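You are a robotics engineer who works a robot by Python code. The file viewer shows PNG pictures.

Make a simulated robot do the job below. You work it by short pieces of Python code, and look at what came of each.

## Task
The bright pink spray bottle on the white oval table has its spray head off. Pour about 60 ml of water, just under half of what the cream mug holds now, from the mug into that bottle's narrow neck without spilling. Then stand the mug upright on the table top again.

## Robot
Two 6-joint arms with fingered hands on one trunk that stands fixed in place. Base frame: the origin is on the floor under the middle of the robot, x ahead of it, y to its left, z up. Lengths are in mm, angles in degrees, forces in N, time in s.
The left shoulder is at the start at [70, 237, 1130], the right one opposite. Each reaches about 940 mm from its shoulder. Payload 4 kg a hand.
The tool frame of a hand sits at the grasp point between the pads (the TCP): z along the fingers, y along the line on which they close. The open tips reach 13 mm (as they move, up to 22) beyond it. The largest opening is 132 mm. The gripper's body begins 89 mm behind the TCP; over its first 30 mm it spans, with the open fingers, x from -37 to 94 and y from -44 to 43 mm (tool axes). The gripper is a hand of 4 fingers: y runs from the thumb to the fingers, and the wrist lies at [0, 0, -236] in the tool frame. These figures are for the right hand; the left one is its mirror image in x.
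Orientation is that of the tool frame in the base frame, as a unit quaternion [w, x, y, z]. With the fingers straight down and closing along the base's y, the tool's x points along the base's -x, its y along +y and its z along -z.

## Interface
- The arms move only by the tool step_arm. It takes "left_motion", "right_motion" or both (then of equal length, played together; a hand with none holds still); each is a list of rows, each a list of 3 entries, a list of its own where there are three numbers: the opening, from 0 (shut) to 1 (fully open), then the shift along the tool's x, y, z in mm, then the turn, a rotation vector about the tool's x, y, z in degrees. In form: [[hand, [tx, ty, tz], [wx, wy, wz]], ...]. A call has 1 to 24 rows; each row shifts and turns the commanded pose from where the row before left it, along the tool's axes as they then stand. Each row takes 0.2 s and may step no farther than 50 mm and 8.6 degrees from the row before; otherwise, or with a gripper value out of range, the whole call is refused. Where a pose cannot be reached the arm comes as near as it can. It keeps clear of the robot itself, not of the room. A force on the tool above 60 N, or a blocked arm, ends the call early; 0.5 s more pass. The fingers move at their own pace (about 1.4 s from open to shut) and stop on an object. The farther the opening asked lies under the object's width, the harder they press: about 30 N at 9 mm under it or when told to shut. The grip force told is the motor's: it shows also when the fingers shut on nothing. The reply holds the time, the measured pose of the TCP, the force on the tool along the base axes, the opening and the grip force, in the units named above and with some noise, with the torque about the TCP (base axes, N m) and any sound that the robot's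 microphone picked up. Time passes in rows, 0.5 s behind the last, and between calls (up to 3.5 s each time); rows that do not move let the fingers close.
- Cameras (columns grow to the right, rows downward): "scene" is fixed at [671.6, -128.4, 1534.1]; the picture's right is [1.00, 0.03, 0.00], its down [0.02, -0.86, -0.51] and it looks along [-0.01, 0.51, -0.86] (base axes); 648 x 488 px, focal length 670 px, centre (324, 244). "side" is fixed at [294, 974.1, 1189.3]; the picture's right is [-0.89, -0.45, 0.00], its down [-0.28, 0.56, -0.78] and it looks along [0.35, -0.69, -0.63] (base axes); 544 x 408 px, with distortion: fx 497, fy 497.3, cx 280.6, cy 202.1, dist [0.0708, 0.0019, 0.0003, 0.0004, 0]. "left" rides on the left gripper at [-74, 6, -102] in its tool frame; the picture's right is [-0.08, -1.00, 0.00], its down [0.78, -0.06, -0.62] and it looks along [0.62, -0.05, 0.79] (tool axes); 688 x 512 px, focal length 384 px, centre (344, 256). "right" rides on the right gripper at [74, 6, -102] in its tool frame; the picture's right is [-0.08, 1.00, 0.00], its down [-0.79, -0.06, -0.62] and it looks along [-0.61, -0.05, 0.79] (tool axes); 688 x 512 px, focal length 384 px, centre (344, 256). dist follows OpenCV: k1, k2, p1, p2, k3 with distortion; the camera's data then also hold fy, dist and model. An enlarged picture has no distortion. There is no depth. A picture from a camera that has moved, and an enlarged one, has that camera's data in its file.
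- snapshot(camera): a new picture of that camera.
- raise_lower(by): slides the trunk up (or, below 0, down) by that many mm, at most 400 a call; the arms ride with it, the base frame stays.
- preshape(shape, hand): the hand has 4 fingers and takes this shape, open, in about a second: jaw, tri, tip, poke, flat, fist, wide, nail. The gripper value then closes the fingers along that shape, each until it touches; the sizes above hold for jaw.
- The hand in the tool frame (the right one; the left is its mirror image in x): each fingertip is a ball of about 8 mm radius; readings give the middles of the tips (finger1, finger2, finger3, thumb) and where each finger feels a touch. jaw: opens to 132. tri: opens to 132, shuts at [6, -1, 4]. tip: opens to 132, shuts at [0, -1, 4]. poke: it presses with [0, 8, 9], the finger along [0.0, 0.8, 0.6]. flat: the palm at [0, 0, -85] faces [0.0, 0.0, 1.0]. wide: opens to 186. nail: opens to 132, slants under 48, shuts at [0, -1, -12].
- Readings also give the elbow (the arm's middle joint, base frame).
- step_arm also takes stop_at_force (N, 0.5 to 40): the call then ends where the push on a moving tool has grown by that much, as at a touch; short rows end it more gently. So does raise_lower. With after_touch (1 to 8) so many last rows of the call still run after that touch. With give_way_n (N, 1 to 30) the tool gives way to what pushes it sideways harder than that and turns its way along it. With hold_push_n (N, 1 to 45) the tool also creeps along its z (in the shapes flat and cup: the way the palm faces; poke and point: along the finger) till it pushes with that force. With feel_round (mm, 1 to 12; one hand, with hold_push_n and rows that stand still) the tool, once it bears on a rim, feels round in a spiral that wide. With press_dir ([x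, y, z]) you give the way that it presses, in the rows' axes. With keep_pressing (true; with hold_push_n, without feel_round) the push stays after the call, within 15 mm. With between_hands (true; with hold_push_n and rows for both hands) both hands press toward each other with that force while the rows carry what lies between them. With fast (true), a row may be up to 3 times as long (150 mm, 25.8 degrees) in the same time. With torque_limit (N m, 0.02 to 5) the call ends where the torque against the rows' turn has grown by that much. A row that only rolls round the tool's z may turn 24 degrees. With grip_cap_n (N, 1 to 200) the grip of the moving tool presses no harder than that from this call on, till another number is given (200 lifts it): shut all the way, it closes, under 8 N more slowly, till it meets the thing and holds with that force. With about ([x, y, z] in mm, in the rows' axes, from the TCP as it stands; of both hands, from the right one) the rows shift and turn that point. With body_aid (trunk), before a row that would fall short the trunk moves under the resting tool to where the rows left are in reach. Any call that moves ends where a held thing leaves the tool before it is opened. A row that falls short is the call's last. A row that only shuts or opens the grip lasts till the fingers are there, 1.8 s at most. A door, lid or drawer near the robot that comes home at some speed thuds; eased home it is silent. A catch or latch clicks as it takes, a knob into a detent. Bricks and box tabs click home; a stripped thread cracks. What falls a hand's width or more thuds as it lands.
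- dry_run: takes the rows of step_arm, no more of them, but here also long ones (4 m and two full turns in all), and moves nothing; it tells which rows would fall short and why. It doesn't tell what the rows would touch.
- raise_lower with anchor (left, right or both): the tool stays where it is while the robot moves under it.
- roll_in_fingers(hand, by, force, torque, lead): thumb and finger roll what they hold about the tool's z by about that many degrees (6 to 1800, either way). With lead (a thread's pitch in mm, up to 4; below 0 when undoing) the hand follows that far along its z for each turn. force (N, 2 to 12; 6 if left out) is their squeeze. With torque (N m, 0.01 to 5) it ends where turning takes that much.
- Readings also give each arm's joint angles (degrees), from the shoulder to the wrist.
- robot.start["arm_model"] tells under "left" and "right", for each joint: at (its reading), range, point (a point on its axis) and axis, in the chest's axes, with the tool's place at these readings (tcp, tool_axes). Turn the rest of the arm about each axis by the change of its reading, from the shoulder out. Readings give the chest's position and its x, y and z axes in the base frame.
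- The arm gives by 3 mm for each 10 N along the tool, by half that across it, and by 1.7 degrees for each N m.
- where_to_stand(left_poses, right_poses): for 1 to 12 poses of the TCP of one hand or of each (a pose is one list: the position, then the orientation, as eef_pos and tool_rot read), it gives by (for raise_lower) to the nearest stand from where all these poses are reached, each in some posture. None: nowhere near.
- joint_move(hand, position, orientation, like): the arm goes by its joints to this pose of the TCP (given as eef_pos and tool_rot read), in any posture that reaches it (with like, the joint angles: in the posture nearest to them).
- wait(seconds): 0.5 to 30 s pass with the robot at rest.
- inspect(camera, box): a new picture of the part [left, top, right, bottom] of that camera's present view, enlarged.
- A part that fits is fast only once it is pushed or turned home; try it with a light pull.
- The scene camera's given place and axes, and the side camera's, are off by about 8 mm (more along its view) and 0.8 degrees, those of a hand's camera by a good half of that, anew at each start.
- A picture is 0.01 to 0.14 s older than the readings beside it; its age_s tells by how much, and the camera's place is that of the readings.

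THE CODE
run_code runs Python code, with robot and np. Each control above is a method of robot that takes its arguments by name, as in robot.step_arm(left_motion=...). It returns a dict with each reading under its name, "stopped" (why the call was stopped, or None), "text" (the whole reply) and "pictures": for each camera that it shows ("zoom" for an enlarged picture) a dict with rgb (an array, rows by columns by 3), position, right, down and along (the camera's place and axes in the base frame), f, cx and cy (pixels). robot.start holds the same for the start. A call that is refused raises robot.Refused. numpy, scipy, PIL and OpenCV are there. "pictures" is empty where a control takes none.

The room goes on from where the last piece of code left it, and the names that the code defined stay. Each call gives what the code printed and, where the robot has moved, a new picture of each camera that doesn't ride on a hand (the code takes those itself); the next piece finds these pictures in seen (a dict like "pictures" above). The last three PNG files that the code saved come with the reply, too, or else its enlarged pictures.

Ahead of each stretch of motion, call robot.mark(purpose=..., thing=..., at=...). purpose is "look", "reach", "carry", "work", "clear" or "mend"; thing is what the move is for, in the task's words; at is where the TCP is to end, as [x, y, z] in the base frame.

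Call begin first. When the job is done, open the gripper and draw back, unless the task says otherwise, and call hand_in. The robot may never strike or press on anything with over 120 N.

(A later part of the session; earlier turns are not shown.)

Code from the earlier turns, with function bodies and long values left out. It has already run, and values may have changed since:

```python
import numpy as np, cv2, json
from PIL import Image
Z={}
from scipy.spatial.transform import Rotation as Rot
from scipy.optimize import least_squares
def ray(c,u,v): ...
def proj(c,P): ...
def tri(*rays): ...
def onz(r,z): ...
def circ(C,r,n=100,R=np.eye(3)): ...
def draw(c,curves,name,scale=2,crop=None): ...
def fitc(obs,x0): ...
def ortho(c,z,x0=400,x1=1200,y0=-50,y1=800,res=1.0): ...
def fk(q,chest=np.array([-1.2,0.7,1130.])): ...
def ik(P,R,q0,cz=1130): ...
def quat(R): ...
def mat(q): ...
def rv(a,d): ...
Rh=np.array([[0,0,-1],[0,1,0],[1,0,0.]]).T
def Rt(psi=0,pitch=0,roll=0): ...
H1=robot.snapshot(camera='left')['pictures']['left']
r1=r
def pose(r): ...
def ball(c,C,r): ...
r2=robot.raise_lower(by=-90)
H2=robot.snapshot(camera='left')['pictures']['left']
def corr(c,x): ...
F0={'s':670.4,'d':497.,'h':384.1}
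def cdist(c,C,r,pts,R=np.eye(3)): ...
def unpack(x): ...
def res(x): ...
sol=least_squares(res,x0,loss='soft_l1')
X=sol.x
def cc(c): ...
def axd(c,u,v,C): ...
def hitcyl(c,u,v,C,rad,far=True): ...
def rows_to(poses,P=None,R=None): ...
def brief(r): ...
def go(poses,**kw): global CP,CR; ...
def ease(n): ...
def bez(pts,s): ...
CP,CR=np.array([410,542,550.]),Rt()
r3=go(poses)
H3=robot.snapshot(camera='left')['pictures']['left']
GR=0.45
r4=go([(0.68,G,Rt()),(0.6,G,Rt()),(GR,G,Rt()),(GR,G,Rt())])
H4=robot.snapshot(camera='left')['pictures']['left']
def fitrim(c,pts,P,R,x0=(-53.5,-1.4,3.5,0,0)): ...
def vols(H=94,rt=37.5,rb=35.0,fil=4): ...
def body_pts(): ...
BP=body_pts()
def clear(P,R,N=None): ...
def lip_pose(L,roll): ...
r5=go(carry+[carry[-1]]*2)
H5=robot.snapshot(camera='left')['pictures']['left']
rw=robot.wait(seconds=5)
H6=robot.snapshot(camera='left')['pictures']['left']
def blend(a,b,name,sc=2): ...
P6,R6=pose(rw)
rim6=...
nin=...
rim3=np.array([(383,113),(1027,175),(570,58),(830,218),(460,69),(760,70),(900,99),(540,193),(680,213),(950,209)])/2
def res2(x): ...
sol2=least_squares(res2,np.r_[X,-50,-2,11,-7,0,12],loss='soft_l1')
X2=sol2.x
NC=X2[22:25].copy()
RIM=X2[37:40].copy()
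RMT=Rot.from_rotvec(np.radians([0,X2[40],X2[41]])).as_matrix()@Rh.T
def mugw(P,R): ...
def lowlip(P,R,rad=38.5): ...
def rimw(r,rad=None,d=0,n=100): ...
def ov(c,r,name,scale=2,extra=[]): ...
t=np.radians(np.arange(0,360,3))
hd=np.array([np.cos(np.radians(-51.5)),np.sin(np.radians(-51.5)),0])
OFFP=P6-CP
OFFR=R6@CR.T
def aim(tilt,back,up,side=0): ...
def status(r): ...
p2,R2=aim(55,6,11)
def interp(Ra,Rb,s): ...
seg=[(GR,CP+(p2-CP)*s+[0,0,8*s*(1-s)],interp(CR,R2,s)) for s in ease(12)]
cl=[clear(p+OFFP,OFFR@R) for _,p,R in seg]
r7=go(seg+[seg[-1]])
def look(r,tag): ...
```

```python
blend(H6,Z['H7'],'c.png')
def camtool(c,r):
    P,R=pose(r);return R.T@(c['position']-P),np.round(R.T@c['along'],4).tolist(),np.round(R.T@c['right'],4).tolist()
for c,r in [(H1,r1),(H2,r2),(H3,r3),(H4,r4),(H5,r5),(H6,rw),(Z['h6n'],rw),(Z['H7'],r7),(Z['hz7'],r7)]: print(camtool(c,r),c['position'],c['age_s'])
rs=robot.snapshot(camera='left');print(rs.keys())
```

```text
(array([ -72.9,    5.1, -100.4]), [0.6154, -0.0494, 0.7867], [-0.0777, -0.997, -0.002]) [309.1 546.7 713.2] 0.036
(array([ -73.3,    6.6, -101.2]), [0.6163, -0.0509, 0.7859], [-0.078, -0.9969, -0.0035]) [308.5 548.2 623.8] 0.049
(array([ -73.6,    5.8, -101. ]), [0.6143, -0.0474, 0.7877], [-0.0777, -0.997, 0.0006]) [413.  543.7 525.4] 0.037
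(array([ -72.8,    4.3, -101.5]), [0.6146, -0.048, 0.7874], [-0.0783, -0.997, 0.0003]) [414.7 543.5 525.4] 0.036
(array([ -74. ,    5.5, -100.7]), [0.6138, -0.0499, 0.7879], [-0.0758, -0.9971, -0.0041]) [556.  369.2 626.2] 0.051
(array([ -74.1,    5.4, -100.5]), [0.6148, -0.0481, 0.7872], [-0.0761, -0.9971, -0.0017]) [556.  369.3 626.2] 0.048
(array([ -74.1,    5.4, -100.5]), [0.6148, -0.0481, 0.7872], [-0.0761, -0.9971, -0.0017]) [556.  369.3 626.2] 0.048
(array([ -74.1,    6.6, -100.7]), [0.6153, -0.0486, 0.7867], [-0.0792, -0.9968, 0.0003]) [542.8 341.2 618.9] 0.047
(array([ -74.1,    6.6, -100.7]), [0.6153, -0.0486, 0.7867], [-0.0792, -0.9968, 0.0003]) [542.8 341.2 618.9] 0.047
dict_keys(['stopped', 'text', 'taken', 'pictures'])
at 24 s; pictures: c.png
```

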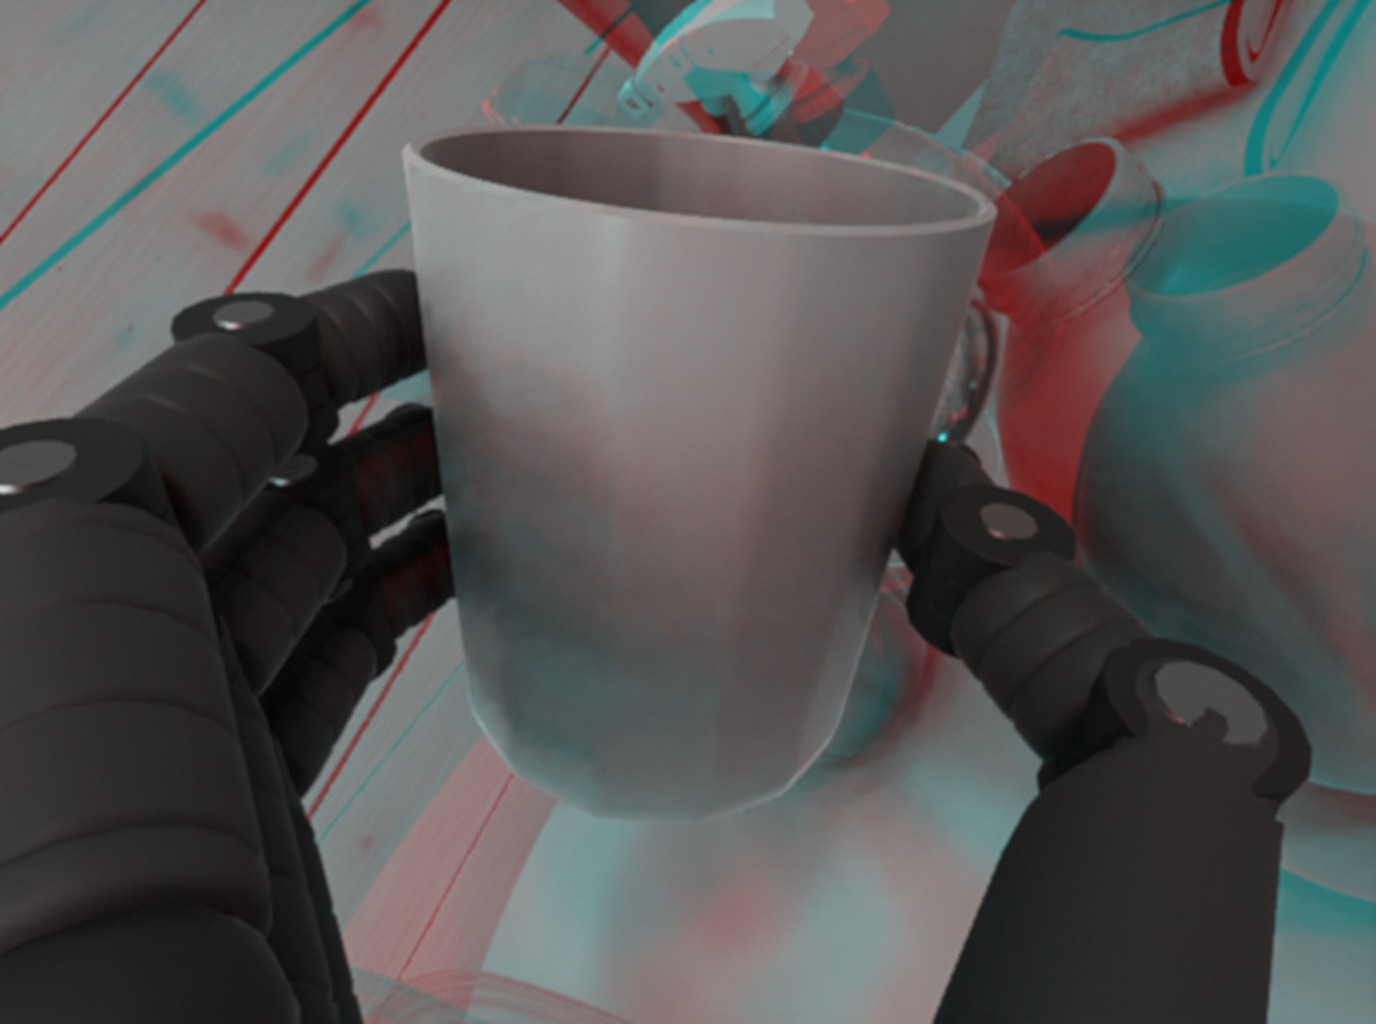

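```python
c6=cc(H6);CT={k:R6.T@(c6[k]-(P6 if k=='position' else 0)) for k in ['position','right','down','along']}
def handcam(c,P,R):
    d=dict(c)
    for k in CT: d[k]=R@CT[k]+(P if k=='position' else 0)
    return d
def fitpose(r,hz,hp,sz,sp):
    P,R=pose(r)
    def f(x):
        P2=P+x[:3];R2=Rot.from_rotvec(np.radians(x[3:])).as_matrix()@R;C,M=mugw(P2,R2)
        return np.r_[cdist(handcam(hz,P2,R2),NC,X2[42],hp)*384/hz['f']/0.5,cdist(cc(sz),C,X2[21],sp,M)*670/sz['f']/0.25,x[:3]/1.5,x[3:]/0.2]
    s=least_squares(f,np.zeros(6));P2=P+s.x[:3];R2=Rot.from_rotvec(np.radians(s.x[3:])).as_matrix()@R
    L,th,az=lowlip(P2,R2);print('d',s.x,'res',np.abs(s.fun).max().round(2),'lip-neck',L-NC,'tilt',round(th,2),clear(P2,R2));return P2,R2
Pt,Rtt=fitpose(r7,Z['hz7'],np.array([(881,235),(825,178),(700,212),(560,298),(820,385),(700,520),(560,605),(450,632)])/2,Z['sz7'],np.array([(347,345),(917,315),(640,73),(630,588),(425,160),(835,140),(835,513),(432,518)])/2)
# water line
C,M=mugw(Pt,Rtt)
def waterz(c,pts,C,M,rad=37.0):
    out=[]
    for u,v in pts:
        o,d=ray(cc(c),u,v);o2=M.T@(o-C);d2=M.T@d
        a=d2[:2]@d2[:2];b=2*d2[:2]@o2[:2];k=o2[:2]@o2[:2]-rad**2;t=(-b+np.sqrt(b*b-4*a*k))/2/a
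        out.append((o+t*d)[2])
    return np.array(out)
print(waterz(Z['sz7'],np.array([(635,527),(520,490),(745,478),(440,415),(815,385),(848,220)])/2,C,M)-lowlip(Pt,Rtt,37.5)[0][2])
for H in [91,94,97]:
    Yv,Dv=vols(H)
    V=lambda th,h=0:((-(Yv-37.5)*np.sin(np.radians(th))-Dv*np.cos(np.radians(th)))<h).sum()*0.125/1000
    print(H,(Dv>60.5).sum()*.125/1000,[(h,round(V(55.1,h))) for h in [-6,-7,-8,-9,-10,-11]])
```

```text
d [ 0.7 -0.9 -0.  -0.1 -0.  -0.1] res 1.89 lip-neck [-0.5  5.2 11. ] tilt 55.01 {'mug': 3.8, 'handle': 12.5, 'thumb': 8.7, 'fingers': 76.9, 'red': 92.5, 'blue': 64.2, 'zmin': 504.2}
[ -6.8  -7.3  -7.3  -6.6  -7.  -11.6]
91 119.4825 [(-6, 115), (-7, 109), (-8, 104), (-9, 98), (-10, 93), (-11, 87)]
94 131.51 [(-6, 125), (-7, 119), (-8, 113), (-9, 107), (-10, 102), (-11, 96)]
97 143.554 [(-6, 135), (-7, 129), (-8, 123), (-9, 117), (-10, 111), (-11, 106)]
at 24 s; pictures: none, as the robot has not moved
```

```python
w0=robot.wait(seconds=6);print(w0['left_mean force'],w0['right_mean force'])
OFFP=Pt-CP;OFFR=Rtt@CR.T
def up_of(th): return float(np.interp(th,[55,60,63,66,72],[11,9,8.2,7.5,7]))
def back_of(th): return float(np.interp(th,[55,60,72],[5.2,4.8,4.5]))
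def tiltposes(ths): return [(GR,)+aim(th,back_of(th),up_of(th)) for th in ths]
ths=[55.4,56.1,56.9,57.7,58.5,59.2,59.8,60.3,60.7,61.0,61.3,61.55,61.8,62.0,62.2,62.4,62.55,62.7,62.85,63.0]
r8=go(tiltposes(ths));status(r8)
def look(r,tag):
    hz=robot.inspect(camera='left',box=[430,45,630,195])['pictures']['zoom']
    sz=robot.inspect(camera='scene',box=[262,245,374,329])['pictures']['zoom']
    h=robot.snapshot(camera='left')['pictures']['left']
    Z['H'+tag]=h;Z['hz'+tag]=hz;Z['sz'+tag]=sz
    Image.fromarray(hz['rgb']).resize((1376,1024),Image.LANCZOS).save('a.png')
    Image.fromarray(np.clip((sz['rgb']/255.)**0.7*290,0,255).astype(np.uint8)).resize((1296,976),Image.LANCZOS).save('b.png')
    Image.fromarray(h['rgb']).save('c.png')
look(r8,'8')
```

```text
[0.0, -0.09, -2.18] [0.03, 0.02, 0.02]
t 34.1 stopped None pos [644.5 395.2 575.3] err [ 0.3  0.3 -0.9] roterr [-0.05, 0.22, -0.05] F [0.3, -0.3, -2.3] T [-0.05, 0.03, 0.0] w 67.3 g 26.9 q [-1.6, 19.3, 0.0, 74.3, 1.3, 17.2, 45.7]
lip-neck [-0.8  5.6  7.4] tilt 63.29 az -83.4 {'mug': 2.5, 'handle': 14.1, 'thumb': 13.3, 'fingers': 76.1, 'red': 93.7, 'blue': 63.1, 'zmin': 506.5}
at 35 s; pictures: scene, side, a.png, b.png, c.png
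```

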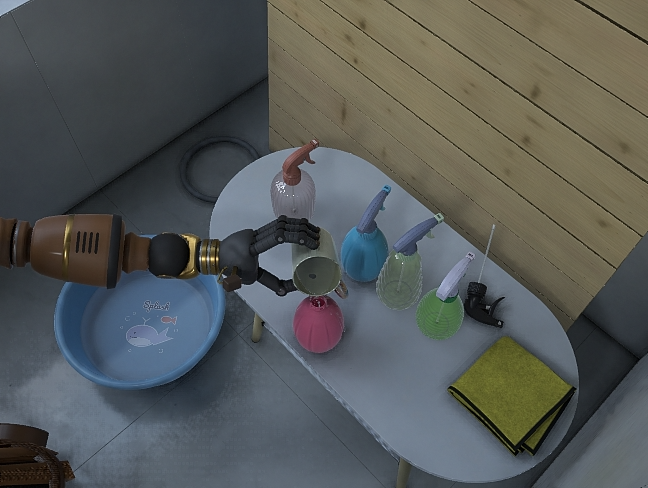

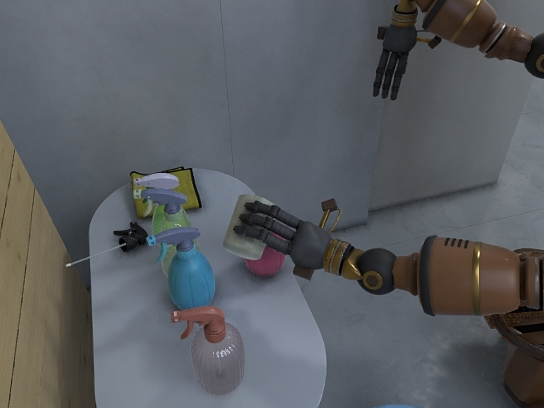

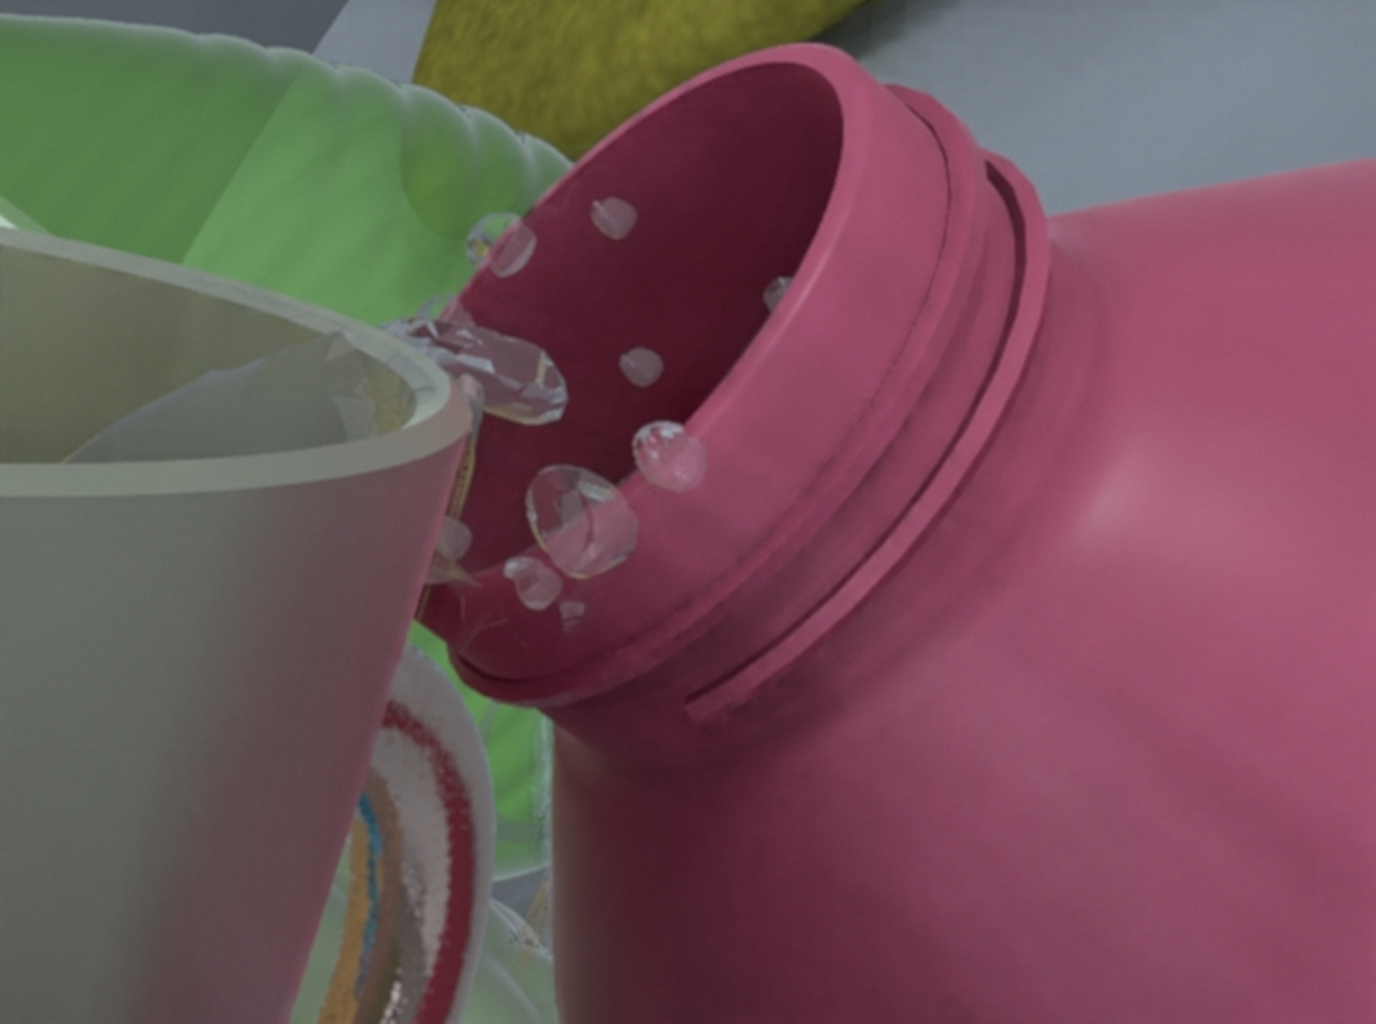

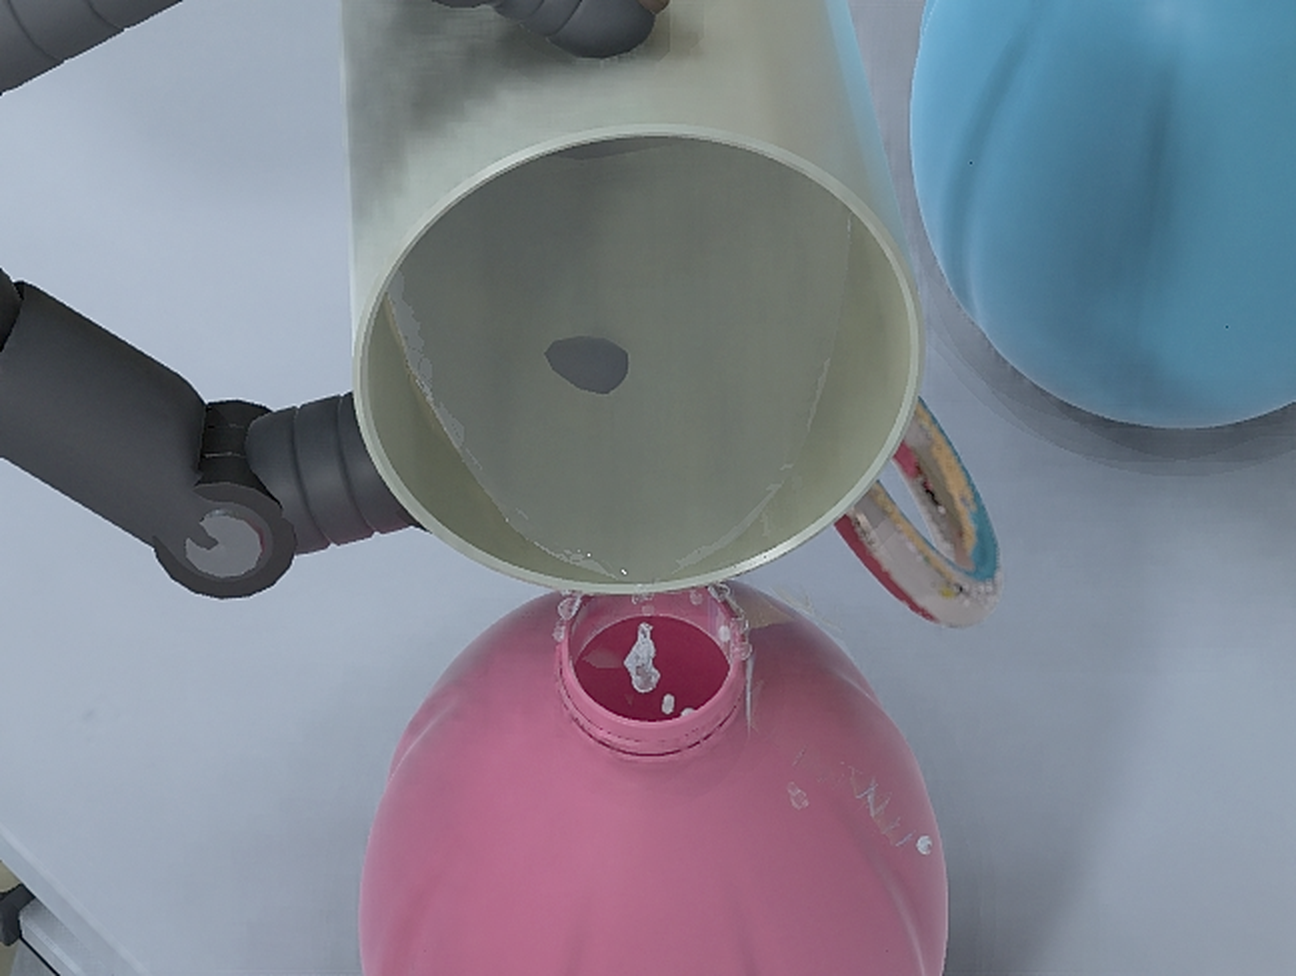

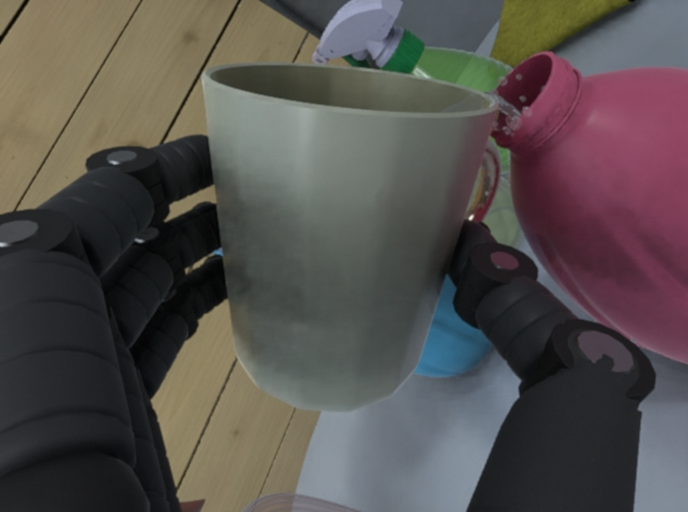

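```python
a=robot.inspect(camera='left',box=[440,40,620,175]);print(a['text'])
b=robot.inspect(camera='scene',box=[270,275,382,359])['pictures']['zoom']
c=robot.inspect(camera='side',box=[205,205,325,295])['pictures']['zoom']
def sv(c,name,g=0.7,k=290,sc=2):
    im=np.clip((c['rgb']/255.)**g*k,0,255).astype(np.uint8);Image.fromarray(im).resize((im.shape[1]*sc,im.shape[0]*sc),Image.LANCZOS).save(name)
sv(a['pictures']['zoom'],'a.png');sv(b,'b.png');sv(c,'c.png')
```

```text
3.79 times; it has an f, cx and cy of its own
at 40 s; pictures: a.png, b.png, c.png
```

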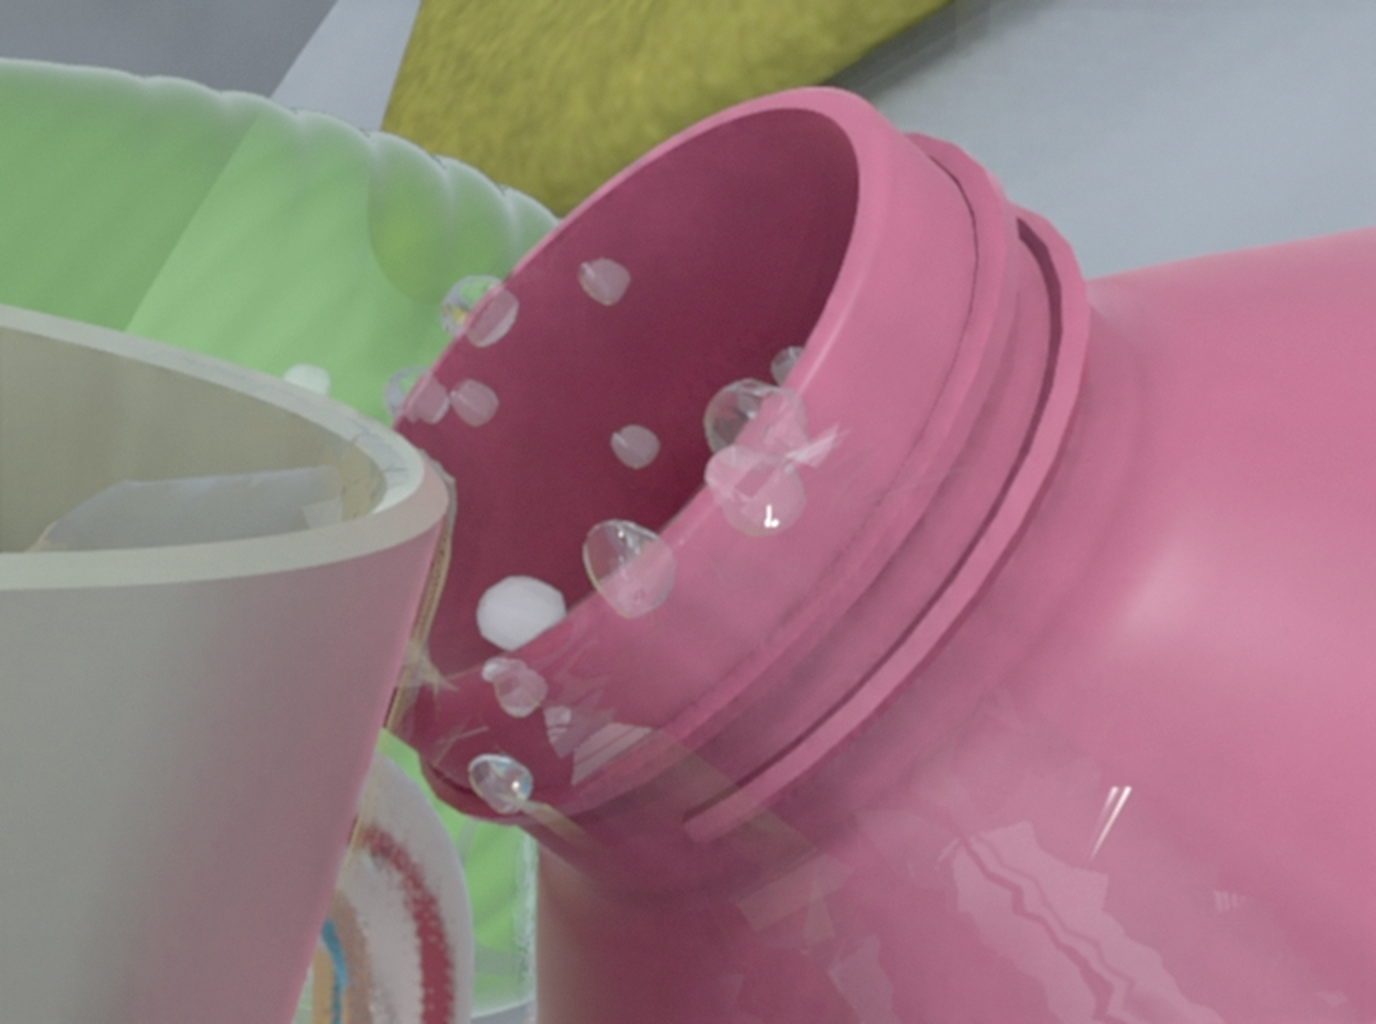

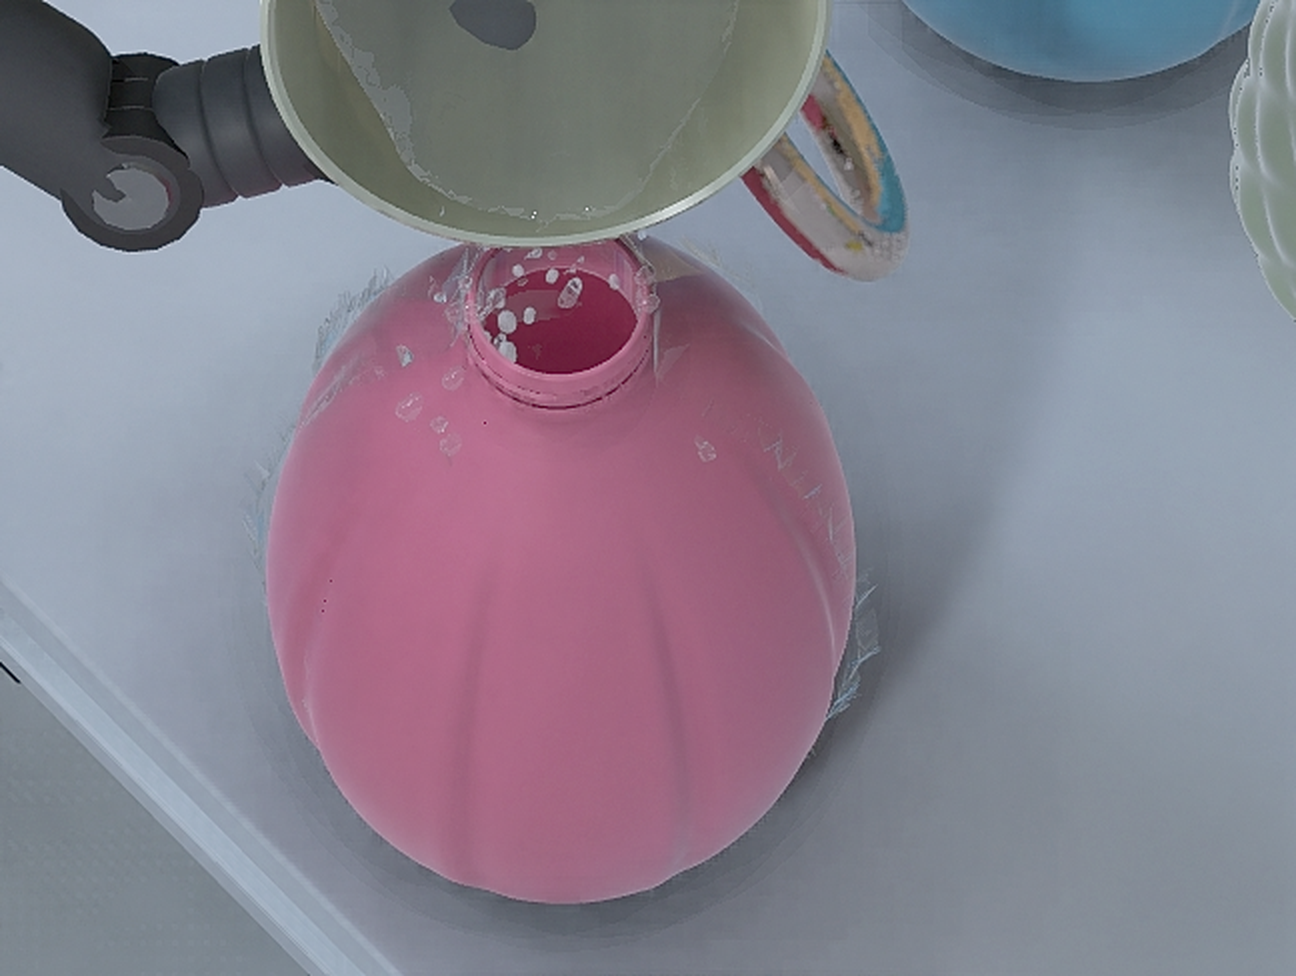

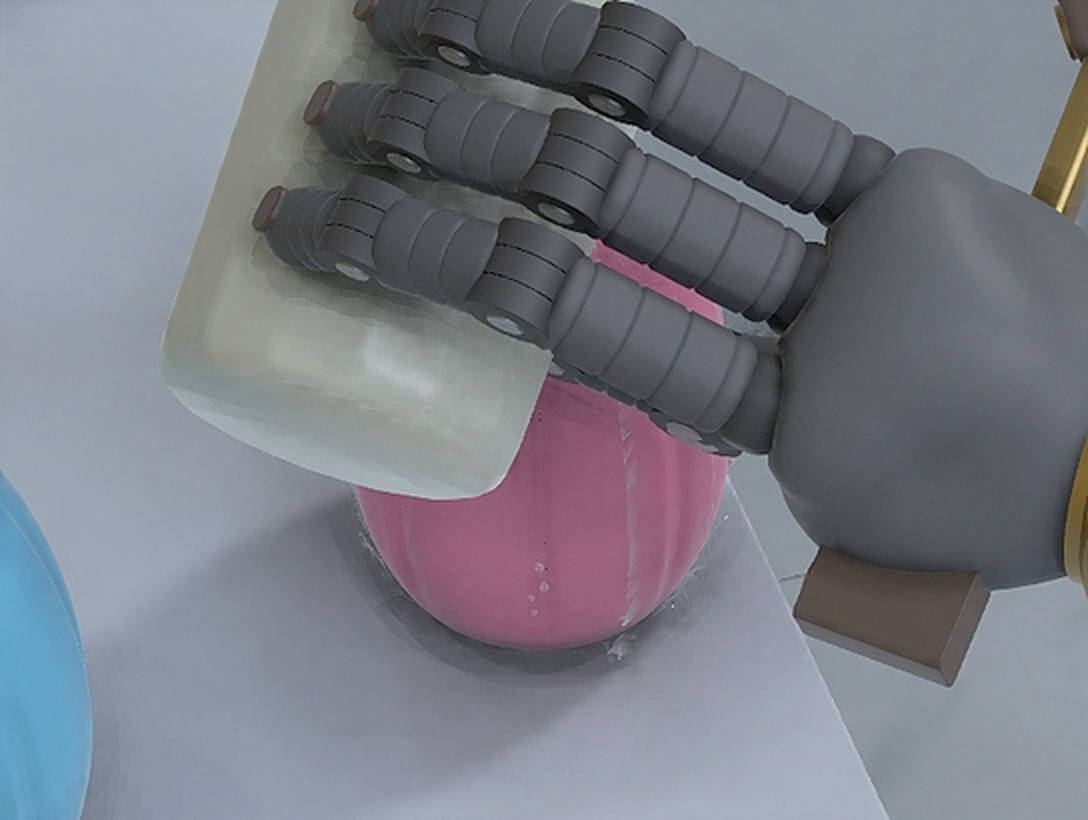

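```python
Z['hz8b']=a['pictures']['zoom'];Z['sz8b']=b;Z['dz8b']=c
r9=go(tiltposes([62.2,61.0,60.3]));status(r9)
w1=robot.wait(seconds=5);print(w1['left_mean force'],w1['right_mean force'])
Z['hz9']=robot.inspect(camera='left',box=[440,40,620,175])['pictures']['zoom']
Z['sz9']=robot.inspect(camera='scene',box=[262,265,382,355])['pictures']['zoom']
Z['H9']=robot.snapshot(camera='left')['pictures']['left']
sv(Z['hz9'],'a.png');sv(Z['sz9'],'b.png');sv(Z['H9'],'c.png')
```

```text
t 44.9 stopped None pos [643.5 396.4 575.3] err [-0.5  0.9  1.2] roterr [0.13, -0.04, 0.07] F [1.4, -0.3, -2.1] T [0.01, 0.05, 0.02] w 67.3 g 26.7 q [-1.7, 19.3, 0.0, 74.0, 1.6, 17.7, 47.9]
lip-neck [-1.6  6.3 10.1] tilt 60.74 az -83.3 {'mug': 4.8, 'handle': 14.4, 'thumb': 13.6, 'fingers': 78.2, 'red': 92.1, 'blue': 63.9, 'zmin': 507.5}
[-0.09, -0.09, -2.05] [-0.07, -0.05, -0.11]
at 50 s; pictures: scene, side, a.png, b.png, c.png
```

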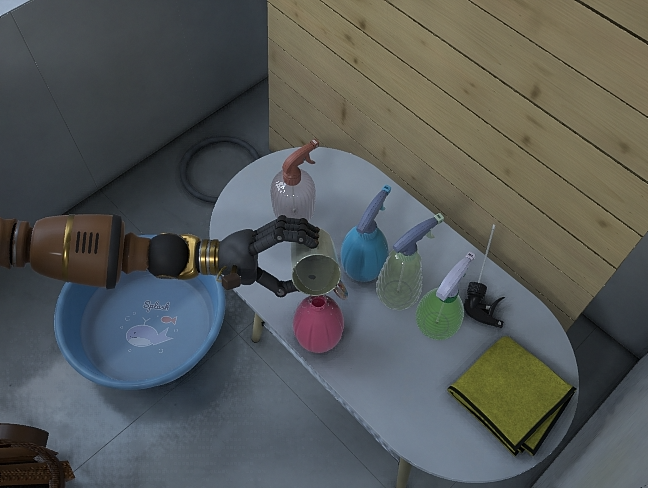

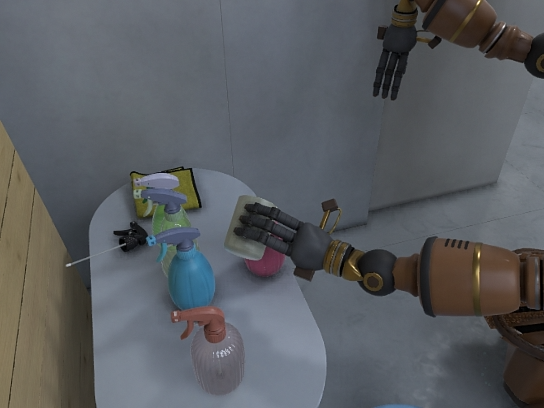

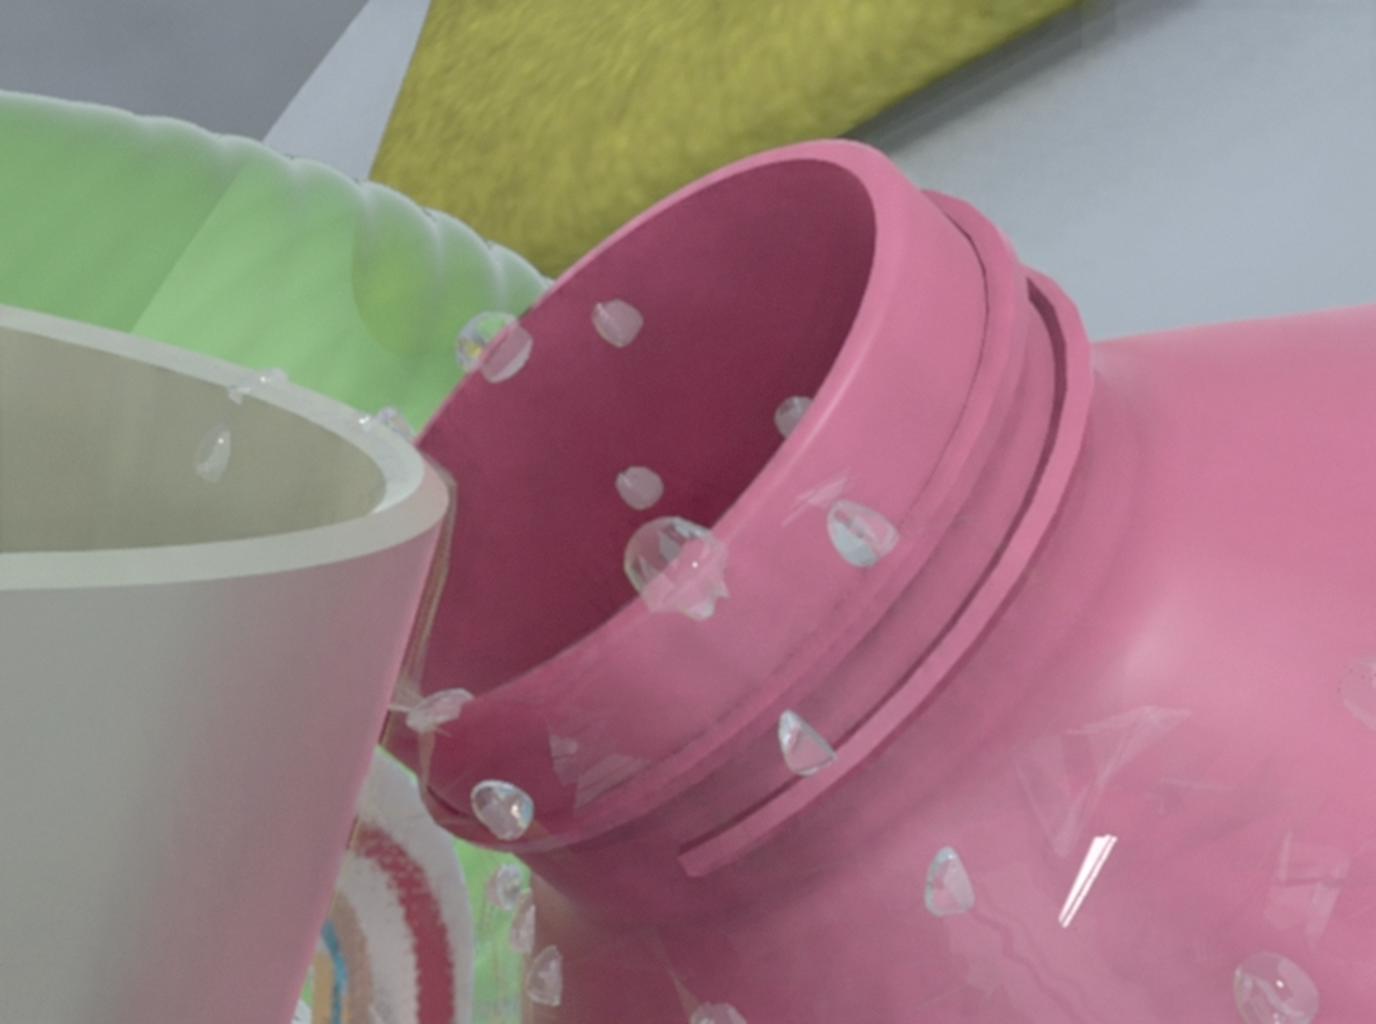

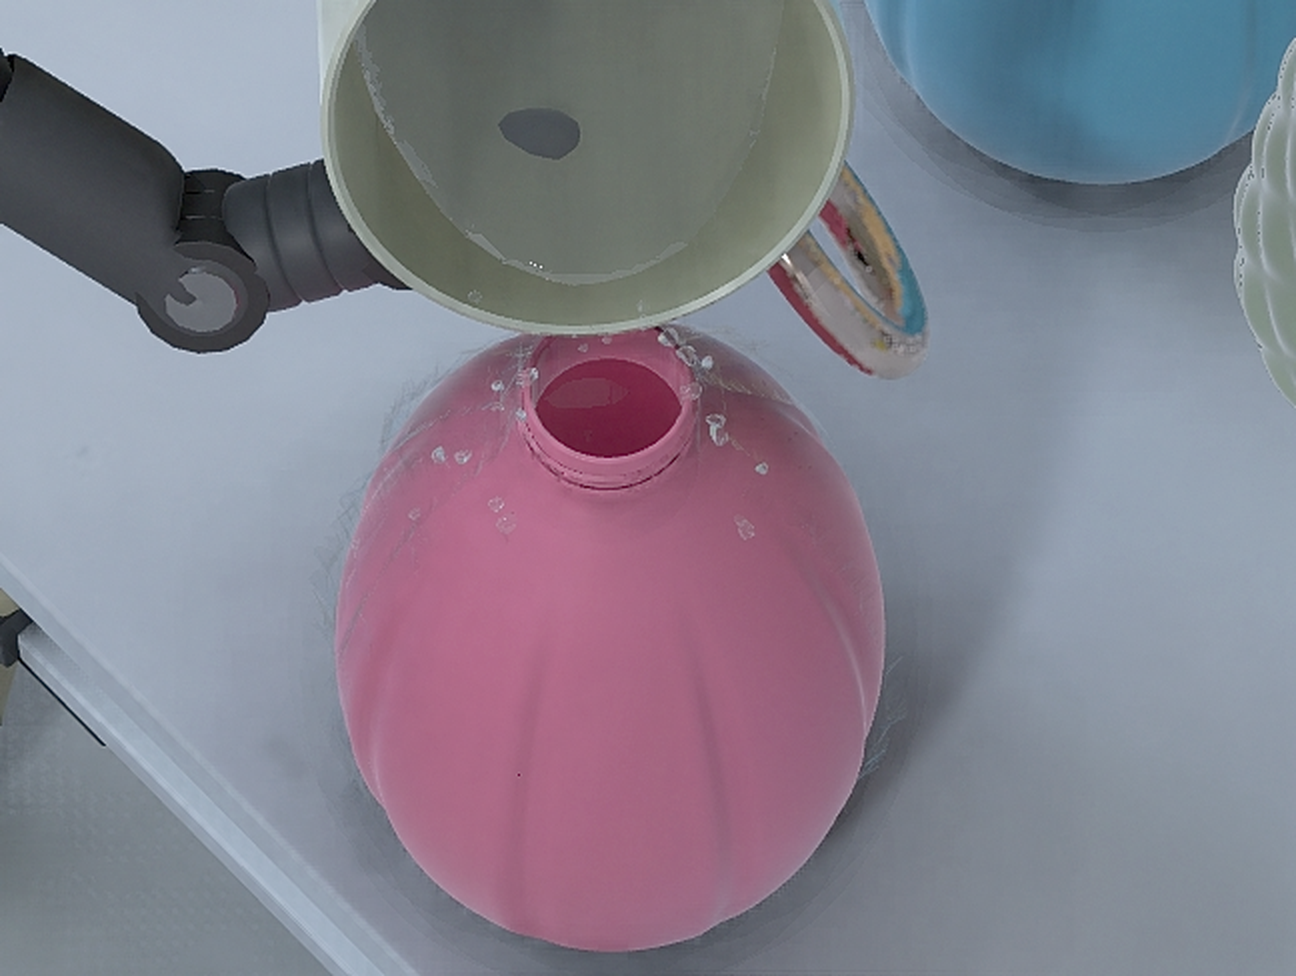

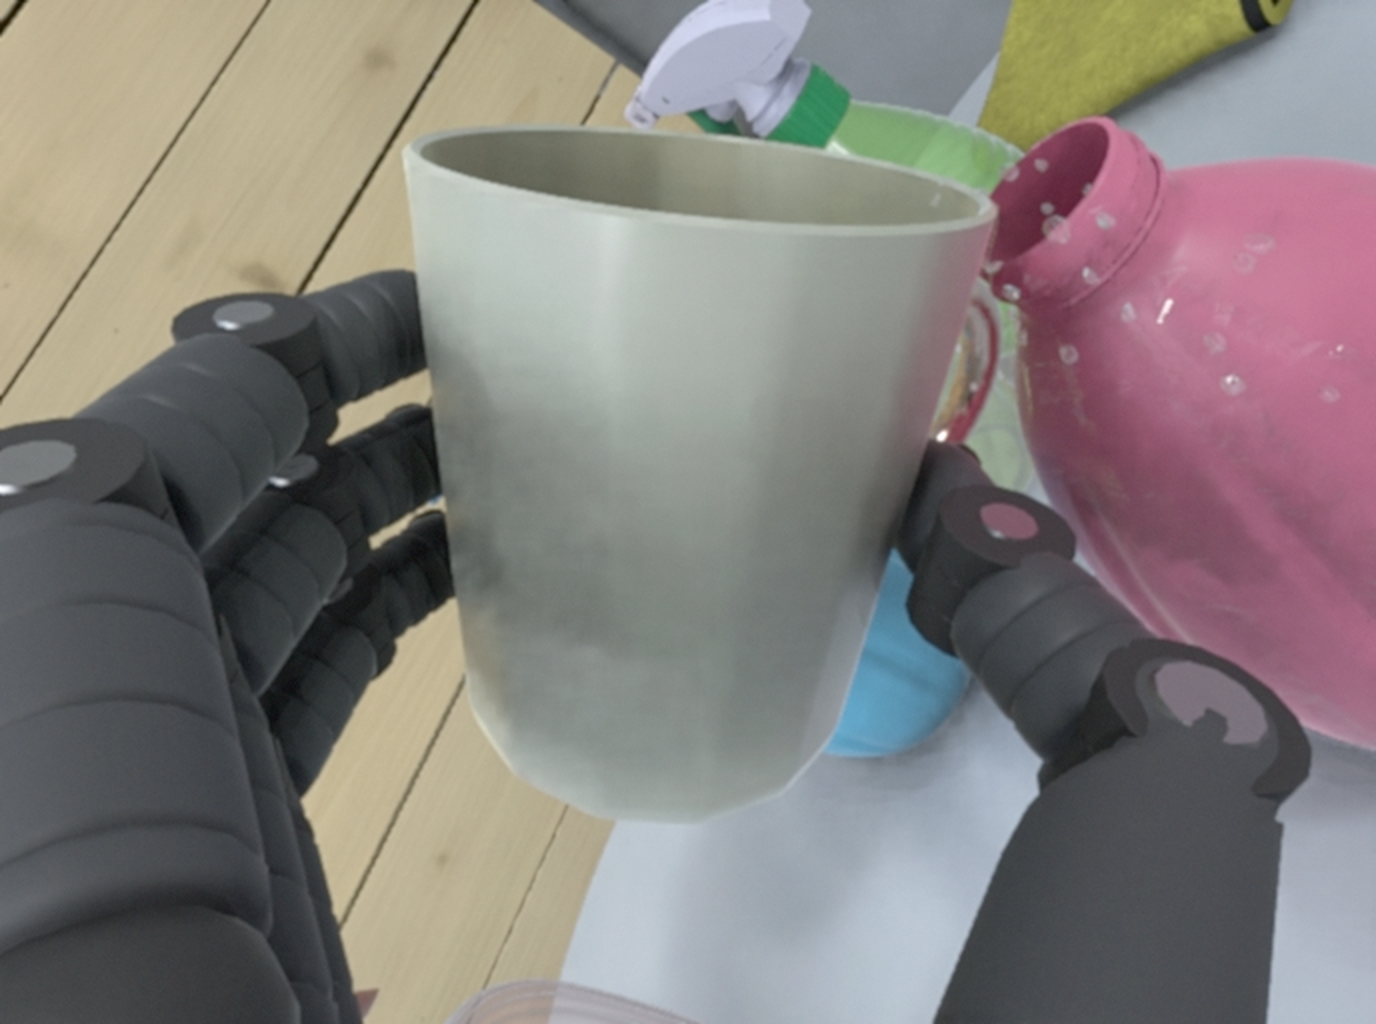

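```python
Z['dz9']=robot.inspect(camera='side',box=[225,235,305,295])['pictures']['zoom']
Z['sz9b']=robot.inspect(camera='scene',box=[280,252,360,312])['pictures']['zoom']
sv(Z['dz9'],'a.png',1.0,380);sv(Z['sz9b'],'b.png')
im=Z['sz8']['rgb'][260:390,250:400];im2=Z['sz8b']['rgb'][80:210,205:355]
im=np.hstack([im,im2]);im=np.clip((im/255.)**0.7*290,0,255).astype(np.uint8)
Image.fromarray(im).resize((1500,650),Image.LANCZOS).save('c.png')
```

```text
at 50 s; pictures: a.png, b.png, c.png
```

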